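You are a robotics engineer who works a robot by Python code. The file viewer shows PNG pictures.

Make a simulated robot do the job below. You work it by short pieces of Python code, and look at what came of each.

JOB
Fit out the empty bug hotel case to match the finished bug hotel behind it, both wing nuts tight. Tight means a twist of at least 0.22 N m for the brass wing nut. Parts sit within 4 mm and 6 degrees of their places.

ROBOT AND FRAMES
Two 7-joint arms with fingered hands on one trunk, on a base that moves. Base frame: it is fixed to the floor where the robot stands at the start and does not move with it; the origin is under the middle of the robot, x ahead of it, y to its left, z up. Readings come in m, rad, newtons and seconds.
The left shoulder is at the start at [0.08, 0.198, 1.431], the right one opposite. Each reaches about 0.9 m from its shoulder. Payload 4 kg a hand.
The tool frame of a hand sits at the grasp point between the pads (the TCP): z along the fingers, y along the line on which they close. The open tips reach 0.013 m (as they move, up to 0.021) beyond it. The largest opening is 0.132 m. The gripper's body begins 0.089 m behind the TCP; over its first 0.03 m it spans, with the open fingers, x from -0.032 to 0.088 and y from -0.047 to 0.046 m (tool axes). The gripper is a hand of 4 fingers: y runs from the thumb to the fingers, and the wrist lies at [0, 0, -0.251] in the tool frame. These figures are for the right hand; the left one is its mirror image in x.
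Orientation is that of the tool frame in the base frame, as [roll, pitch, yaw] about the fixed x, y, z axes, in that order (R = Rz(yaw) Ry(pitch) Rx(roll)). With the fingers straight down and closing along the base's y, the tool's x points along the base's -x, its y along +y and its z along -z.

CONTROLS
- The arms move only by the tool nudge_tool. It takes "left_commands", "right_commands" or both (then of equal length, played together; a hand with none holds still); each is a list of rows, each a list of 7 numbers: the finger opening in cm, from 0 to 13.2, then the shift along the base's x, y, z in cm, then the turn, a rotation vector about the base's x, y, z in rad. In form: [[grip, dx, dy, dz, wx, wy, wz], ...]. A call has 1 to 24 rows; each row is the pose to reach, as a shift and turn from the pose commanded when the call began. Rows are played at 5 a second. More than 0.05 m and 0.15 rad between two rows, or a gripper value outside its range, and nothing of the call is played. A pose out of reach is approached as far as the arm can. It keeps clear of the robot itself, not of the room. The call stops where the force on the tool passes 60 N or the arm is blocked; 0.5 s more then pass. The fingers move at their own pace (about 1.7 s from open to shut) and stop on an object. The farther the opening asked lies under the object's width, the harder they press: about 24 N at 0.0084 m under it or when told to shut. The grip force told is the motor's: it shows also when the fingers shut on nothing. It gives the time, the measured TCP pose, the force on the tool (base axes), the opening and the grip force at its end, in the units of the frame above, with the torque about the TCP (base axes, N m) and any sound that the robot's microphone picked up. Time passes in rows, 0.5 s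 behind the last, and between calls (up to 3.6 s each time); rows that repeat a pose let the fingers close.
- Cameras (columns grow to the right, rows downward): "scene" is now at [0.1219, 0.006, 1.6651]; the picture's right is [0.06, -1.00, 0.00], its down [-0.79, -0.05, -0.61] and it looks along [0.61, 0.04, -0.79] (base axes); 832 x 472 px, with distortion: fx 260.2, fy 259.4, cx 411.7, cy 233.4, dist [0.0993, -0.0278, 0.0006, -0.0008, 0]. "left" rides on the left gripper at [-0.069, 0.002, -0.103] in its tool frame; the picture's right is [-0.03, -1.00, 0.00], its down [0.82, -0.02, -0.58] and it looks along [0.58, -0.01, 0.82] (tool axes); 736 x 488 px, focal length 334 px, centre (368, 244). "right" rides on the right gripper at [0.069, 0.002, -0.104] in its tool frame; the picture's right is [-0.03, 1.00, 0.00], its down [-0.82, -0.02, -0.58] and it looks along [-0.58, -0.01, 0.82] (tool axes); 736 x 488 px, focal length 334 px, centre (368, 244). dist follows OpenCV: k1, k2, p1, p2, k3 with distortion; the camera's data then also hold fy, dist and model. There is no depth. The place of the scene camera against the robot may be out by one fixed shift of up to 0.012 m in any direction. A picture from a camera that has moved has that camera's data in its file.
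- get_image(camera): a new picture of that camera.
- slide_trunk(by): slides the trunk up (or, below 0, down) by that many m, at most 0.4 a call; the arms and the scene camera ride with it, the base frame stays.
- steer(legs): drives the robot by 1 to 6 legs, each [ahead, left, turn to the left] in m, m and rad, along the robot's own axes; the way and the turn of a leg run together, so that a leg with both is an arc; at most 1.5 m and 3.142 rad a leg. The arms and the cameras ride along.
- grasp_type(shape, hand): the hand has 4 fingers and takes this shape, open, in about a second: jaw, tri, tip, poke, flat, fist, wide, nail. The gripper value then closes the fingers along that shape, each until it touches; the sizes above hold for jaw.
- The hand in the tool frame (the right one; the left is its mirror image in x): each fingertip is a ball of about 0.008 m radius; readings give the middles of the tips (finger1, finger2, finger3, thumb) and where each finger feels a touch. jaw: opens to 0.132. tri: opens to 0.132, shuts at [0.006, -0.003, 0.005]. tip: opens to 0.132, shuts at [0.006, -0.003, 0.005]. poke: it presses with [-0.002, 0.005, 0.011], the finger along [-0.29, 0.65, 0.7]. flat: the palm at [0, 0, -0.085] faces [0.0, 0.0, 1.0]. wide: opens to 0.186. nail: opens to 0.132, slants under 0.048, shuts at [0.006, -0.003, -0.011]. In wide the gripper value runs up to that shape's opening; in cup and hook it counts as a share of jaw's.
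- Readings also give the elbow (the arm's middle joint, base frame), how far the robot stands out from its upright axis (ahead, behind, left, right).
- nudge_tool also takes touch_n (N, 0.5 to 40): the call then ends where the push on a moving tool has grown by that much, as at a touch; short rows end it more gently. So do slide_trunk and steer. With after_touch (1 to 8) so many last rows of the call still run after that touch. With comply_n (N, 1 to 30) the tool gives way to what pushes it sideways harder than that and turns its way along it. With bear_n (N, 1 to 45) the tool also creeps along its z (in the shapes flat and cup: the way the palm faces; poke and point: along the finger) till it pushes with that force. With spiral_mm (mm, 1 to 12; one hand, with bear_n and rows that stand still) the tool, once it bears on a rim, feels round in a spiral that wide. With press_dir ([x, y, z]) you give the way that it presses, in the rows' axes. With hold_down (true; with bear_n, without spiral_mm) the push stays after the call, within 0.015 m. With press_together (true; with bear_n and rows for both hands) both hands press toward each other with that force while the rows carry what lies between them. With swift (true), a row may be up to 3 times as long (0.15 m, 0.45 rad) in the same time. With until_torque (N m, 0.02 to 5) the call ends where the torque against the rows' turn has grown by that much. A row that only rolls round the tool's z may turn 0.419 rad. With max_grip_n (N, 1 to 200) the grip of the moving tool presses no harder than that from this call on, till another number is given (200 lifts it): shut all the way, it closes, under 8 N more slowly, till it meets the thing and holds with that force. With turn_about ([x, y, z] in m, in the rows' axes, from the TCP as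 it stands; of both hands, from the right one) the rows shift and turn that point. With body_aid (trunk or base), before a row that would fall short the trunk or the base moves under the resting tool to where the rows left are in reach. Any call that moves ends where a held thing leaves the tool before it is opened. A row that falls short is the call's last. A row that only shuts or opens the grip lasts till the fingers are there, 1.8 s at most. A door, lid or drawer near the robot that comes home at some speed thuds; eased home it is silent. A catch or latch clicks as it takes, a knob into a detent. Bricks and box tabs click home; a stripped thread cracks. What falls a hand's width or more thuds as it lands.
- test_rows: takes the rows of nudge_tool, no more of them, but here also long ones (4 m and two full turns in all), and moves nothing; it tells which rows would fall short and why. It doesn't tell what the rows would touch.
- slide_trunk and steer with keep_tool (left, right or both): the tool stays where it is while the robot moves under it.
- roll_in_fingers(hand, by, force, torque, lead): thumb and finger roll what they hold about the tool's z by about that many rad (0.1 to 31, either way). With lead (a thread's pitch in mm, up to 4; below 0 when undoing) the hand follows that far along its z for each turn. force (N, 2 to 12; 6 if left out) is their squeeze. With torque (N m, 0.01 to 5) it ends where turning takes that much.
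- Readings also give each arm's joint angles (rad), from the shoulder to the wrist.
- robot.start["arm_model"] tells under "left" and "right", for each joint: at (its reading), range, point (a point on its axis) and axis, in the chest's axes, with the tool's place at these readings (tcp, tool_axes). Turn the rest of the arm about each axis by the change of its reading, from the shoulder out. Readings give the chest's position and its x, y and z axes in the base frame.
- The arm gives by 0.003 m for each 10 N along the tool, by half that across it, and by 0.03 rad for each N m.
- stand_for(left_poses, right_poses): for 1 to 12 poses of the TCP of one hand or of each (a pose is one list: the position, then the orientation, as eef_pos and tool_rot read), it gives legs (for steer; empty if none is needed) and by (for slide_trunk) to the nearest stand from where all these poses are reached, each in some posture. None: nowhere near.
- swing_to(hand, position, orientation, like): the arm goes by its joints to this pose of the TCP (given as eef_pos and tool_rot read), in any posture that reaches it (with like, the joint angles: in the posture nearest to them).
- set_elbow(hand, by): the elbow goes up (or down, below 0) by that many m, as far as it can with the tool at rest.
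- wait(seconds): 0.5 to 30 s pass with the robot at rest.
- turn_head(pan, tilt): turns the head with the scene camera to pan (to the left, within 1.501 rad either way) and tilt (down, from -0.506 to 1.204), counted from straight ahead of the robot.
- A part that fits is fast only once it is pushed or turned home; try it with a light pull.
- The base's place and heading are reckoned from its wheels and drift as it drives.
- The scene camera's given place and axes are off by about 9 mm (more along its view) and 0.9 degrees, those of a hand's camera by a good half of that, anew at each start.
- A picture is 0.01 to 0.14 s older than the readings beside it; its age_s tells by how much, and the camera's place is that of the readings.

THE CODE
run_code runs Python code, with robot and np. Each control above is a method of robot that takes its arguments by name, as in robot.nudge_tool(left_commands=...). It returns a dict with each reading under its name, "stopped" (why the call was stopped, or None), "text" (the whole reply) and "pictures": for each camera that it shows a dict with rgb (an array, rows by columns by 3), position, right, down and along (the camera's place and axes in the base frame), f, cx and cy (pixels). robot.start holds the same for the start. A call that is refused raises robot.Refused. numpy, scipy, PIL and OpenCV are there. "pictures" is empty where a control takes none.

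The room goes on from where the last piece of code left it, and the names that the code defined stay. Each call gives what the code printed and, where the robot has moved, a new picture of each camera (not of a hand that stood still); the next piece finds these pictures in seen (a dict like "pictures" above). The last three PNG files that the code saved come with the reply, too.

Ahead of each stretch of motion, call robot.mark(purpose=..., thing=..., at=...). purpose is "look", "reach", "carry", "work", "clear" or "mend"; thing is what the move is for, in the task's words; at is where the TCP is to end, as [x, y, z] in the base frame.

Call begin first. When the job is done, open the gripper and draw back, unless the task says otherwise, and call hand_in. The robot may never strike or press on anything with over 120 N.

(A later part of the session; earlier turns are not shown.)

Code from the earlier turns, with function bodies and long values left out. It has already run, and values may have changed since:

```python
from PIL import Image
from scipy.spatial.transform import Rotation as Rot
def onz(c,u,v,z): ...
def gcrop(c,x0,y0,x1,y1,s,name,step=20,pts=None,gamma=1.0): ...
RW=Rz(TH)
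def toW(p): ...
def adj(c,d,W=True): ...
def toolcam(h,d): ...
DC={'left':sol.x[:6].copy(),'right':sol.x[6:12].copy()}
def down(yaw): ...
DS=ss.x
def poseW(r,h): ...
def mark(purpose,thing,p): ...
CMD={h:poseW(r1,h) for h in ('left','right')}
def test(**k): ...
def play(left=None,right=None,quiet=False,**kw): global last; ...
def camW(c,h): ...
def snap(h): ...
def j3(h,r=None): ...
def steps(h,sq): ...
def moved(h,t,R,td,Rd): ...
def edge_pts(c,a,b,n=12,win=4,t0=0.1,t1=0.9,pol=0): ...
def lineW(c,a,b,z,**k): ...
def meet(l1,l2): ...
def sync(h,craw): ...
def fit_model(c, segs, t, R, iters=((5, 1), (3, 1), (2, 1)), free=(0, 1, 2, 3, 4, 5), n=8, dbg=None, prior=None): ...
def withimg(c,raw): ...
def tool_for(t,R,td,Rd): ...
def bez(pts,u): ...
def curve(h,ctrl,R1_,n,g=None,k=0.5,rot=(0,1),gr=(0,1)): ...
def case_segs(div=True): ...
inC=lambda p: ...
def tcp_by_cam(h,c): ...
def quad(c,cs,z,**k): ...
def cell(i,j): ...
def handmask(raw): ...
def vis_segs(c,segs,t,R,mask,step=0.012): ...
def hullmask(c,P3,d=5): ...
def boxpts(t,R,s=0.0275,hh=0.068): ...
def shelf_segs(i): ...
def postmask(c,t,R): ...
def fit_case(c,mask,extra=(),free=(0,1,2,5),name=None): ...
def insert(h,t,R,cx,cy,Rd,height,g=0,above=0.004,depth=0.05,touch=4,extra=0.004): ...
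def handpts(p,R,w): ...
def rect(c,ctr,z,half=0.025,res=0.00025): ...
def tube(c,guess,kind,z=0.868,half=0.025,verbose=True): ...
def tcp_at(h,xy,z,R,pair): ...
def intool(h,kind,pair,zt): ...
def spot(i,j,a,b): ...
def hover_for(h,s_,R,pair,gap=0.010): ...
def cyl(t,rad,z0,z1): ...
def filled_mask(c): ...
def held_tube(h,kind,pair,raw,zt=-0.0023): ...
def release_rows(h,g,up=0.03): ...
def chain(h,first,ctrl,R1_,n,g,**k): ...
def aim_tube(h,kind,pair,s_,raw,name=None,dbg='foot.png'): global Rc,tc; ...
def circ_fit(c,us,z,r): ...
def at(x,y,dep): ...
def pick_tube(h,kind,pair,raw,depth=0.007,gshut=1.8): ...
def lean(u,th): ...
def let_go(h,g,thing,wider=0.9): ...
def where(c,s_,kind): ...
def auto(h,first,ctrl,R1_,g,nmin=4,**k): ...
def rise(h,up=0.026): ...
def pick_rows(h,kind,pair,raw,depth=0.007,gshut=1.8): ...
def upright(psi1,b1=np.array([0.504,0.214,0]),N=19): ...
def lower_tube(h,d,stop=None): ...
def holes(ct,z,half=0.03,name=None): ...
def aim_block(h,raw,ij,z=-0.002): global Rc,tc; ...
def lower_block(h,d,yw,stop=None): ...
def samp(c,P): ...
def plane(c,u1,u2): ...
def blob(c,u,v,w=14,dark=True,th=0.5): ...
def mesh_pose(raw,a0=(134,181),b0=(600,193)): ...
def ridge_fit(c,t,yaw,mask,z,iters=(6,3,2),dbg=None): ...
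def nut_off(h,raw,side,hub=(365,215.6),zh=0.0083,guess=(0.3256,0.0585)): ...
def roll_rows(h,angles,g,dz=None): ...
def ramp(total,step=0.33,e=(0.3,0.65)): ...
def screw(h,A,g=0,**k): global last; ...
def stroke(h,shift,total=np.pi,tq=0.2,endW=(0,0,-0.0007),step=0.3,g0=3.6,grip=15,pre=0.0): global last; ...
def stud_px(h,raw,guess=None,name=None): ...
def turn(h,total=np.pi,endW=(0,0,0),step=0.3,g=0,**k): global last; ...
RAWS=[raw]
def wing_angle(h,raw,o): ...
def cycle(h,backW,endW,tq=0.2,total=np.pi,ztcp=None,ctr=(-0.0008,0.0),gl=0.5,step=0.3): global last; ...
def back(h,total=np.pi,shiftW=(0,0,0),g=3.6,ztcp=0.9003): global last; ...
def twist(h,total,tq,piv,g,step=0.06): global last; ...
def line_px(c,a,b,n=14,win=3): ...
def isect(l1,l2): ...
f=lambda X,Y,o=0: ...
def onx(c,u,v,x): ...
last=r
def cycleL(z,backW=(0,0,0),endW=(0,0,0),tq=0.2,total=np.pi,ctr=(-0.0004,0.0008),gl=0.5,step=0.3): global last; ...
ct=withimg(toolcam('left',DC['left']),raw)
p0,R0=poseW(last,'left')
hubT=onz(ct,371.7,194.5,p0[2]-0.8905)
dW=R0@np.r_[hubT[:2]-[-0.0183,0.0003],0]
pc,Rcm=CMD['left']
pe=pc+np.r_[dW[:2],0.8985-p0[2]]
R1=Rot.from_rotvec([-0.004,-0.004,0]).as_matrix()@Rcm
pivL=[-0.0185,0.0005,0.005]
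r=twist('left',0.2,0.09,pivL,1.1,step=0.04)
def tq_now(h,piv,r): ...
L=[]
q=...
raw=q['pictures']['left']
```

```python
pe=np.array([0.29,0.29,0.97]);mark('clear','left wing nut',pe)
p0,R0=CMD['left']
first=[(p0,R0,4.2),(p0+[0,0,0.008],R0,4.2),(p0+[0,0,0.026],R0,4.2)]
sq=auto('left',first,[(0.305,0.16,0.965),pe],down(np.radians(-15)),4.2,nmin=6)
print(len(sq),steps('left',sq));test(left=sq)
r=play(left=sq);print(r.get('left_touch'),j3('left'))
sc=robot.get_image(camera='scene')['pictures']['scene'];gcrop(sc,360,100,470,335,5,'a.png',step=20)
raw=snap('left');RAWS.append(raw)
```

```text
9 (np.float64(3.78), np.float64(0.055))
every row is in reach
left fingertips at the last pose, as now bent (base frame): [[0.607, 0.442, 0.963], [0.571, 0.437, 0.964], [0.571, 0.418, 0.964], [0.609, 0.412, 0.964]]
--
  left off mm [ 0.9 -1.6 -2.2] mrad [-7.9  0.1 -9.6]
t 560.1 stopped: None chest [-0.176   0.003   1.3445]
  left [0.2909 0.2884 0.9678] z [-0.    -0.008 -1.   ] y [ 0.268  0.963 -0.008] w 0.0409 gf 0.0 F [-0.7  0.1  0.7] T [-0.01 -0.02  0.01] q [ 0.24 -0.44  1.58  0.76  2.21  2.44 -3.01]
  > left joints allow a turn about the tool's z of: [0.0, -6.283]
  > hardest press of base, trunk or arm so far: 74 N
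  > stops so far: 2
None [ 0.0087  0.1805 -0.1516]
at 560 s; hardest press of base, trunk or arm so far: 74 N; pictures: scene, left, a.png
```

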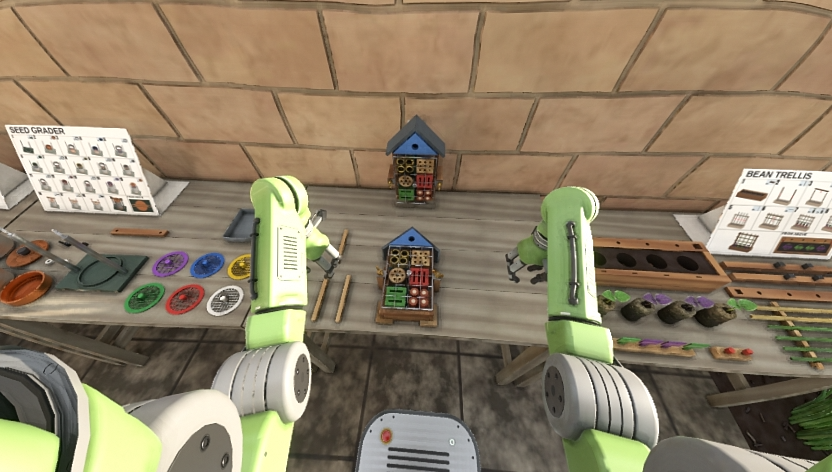

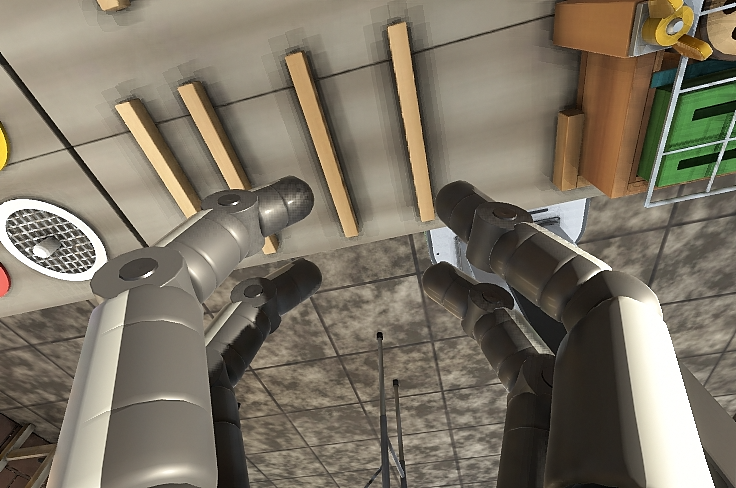

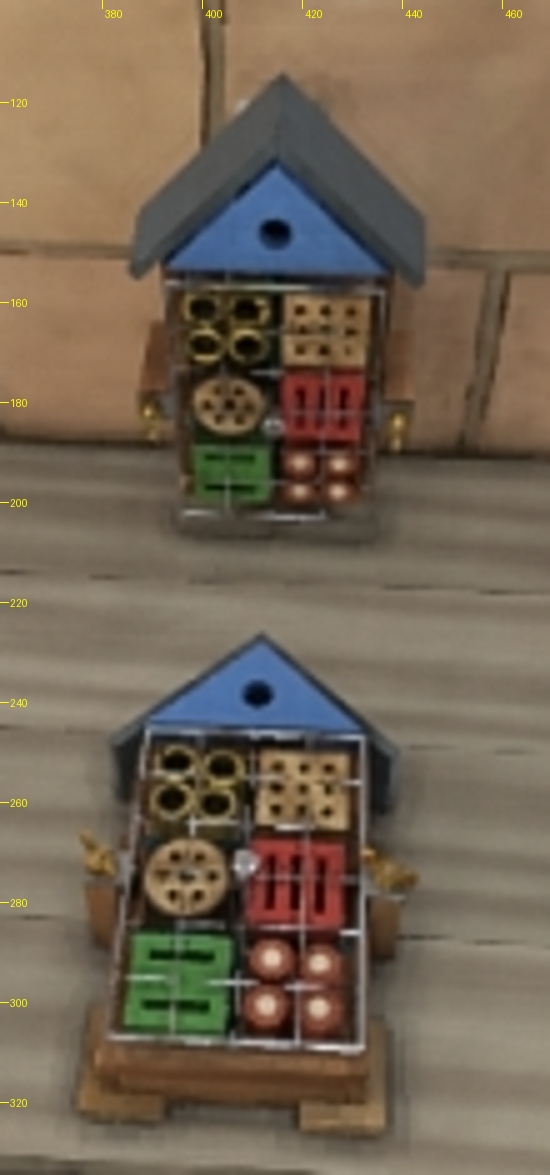

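```python
gcrop(raw,560,0,736,120,6,'a.png',step=20,gamma=0.9)
# straight-down view of the filled case, from the picture taken as the gable was brought over it and from the nut strokes
cands=[i for i,x in enumerate(RAWS) if abs(toW(x['position'])[2]-1.063)<0.01];print(cands,[np.round(toW(RAWS[i]['position']),3).tolist() for i in cands])
c=camW(RAWS[cands[0]],'left');im,g=rect(c,[0.3232,0.0567,0],0.875,0.115,0.00025)
Image.fromarray(np.clip(im[::-1,::-1],0,255).astype(np.uint8)).save('b.png')
s=adj(sc,DS);im,g=rect(s,[0.345,0.057,0],0.875,0.17,0.0004);Image.fromarray(np.clip(im[::-1,::-1],0,255).astype(np.uint8)).save('c.png')
print(last['hardest press of base, trunk or arm so far'] if 'hardest press of base, trunk or arm so far' in last else '')
```

```text
[10, 40] [[0.46, 0.125, 1.064], [0.358, 0.273, 1.072]]
74 N
at 560 s; hardest press of base, trunk or arm so far: 74 N; pictures: a.png, b.png, c.png
```

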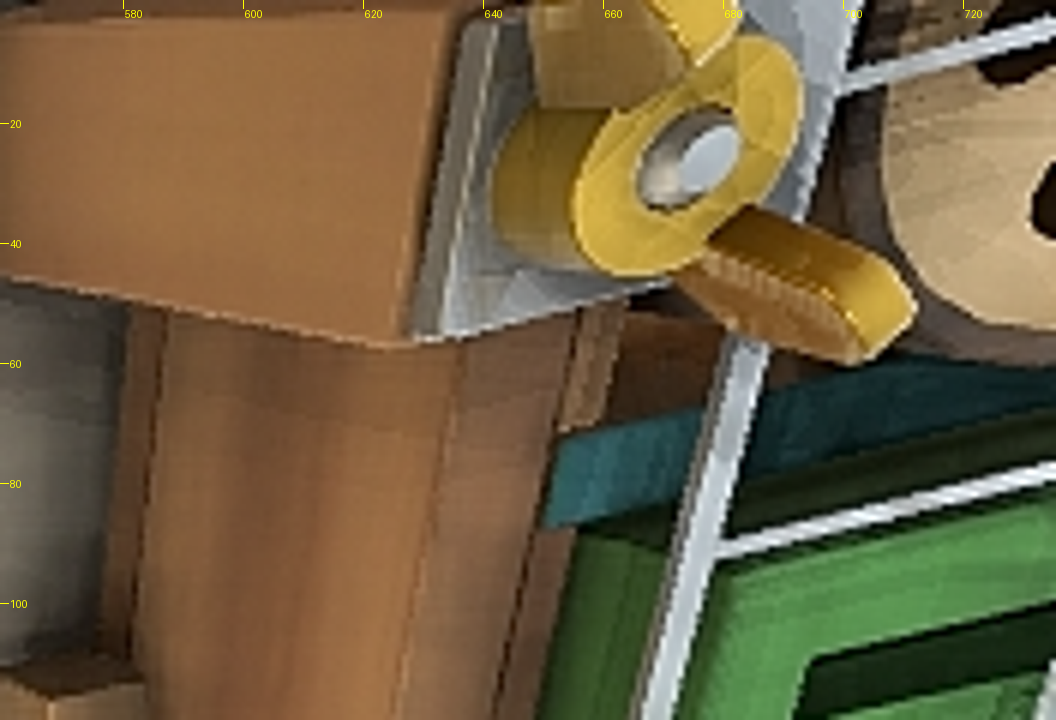

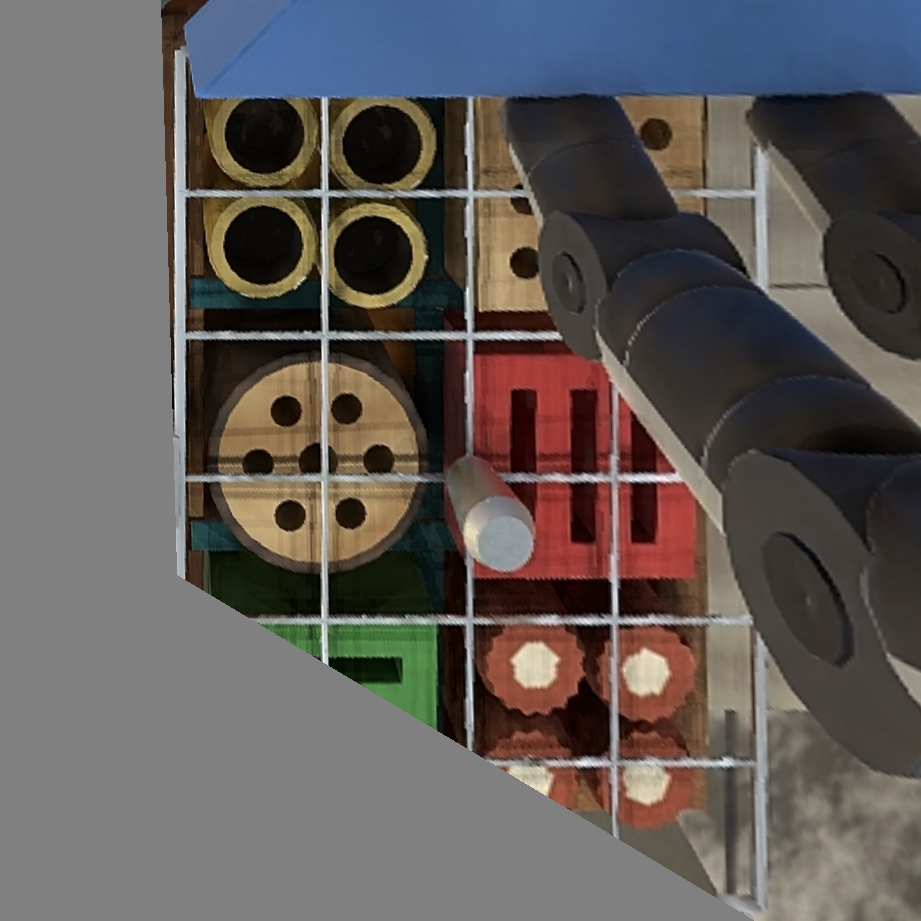

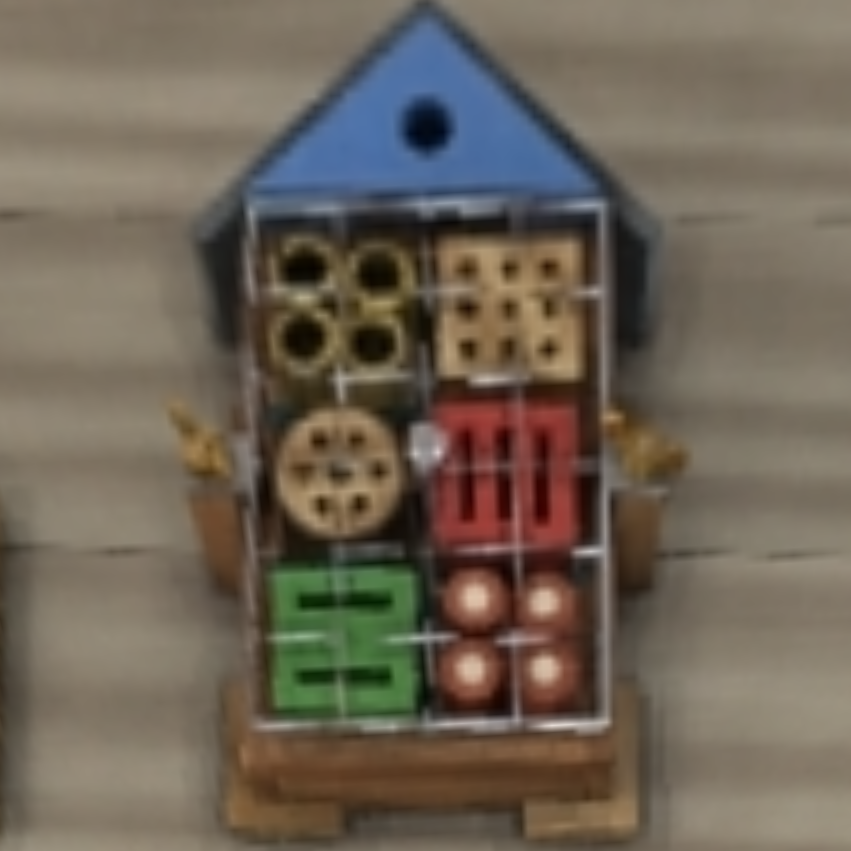

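Request:
hand_in()

```text
Handed in.
```

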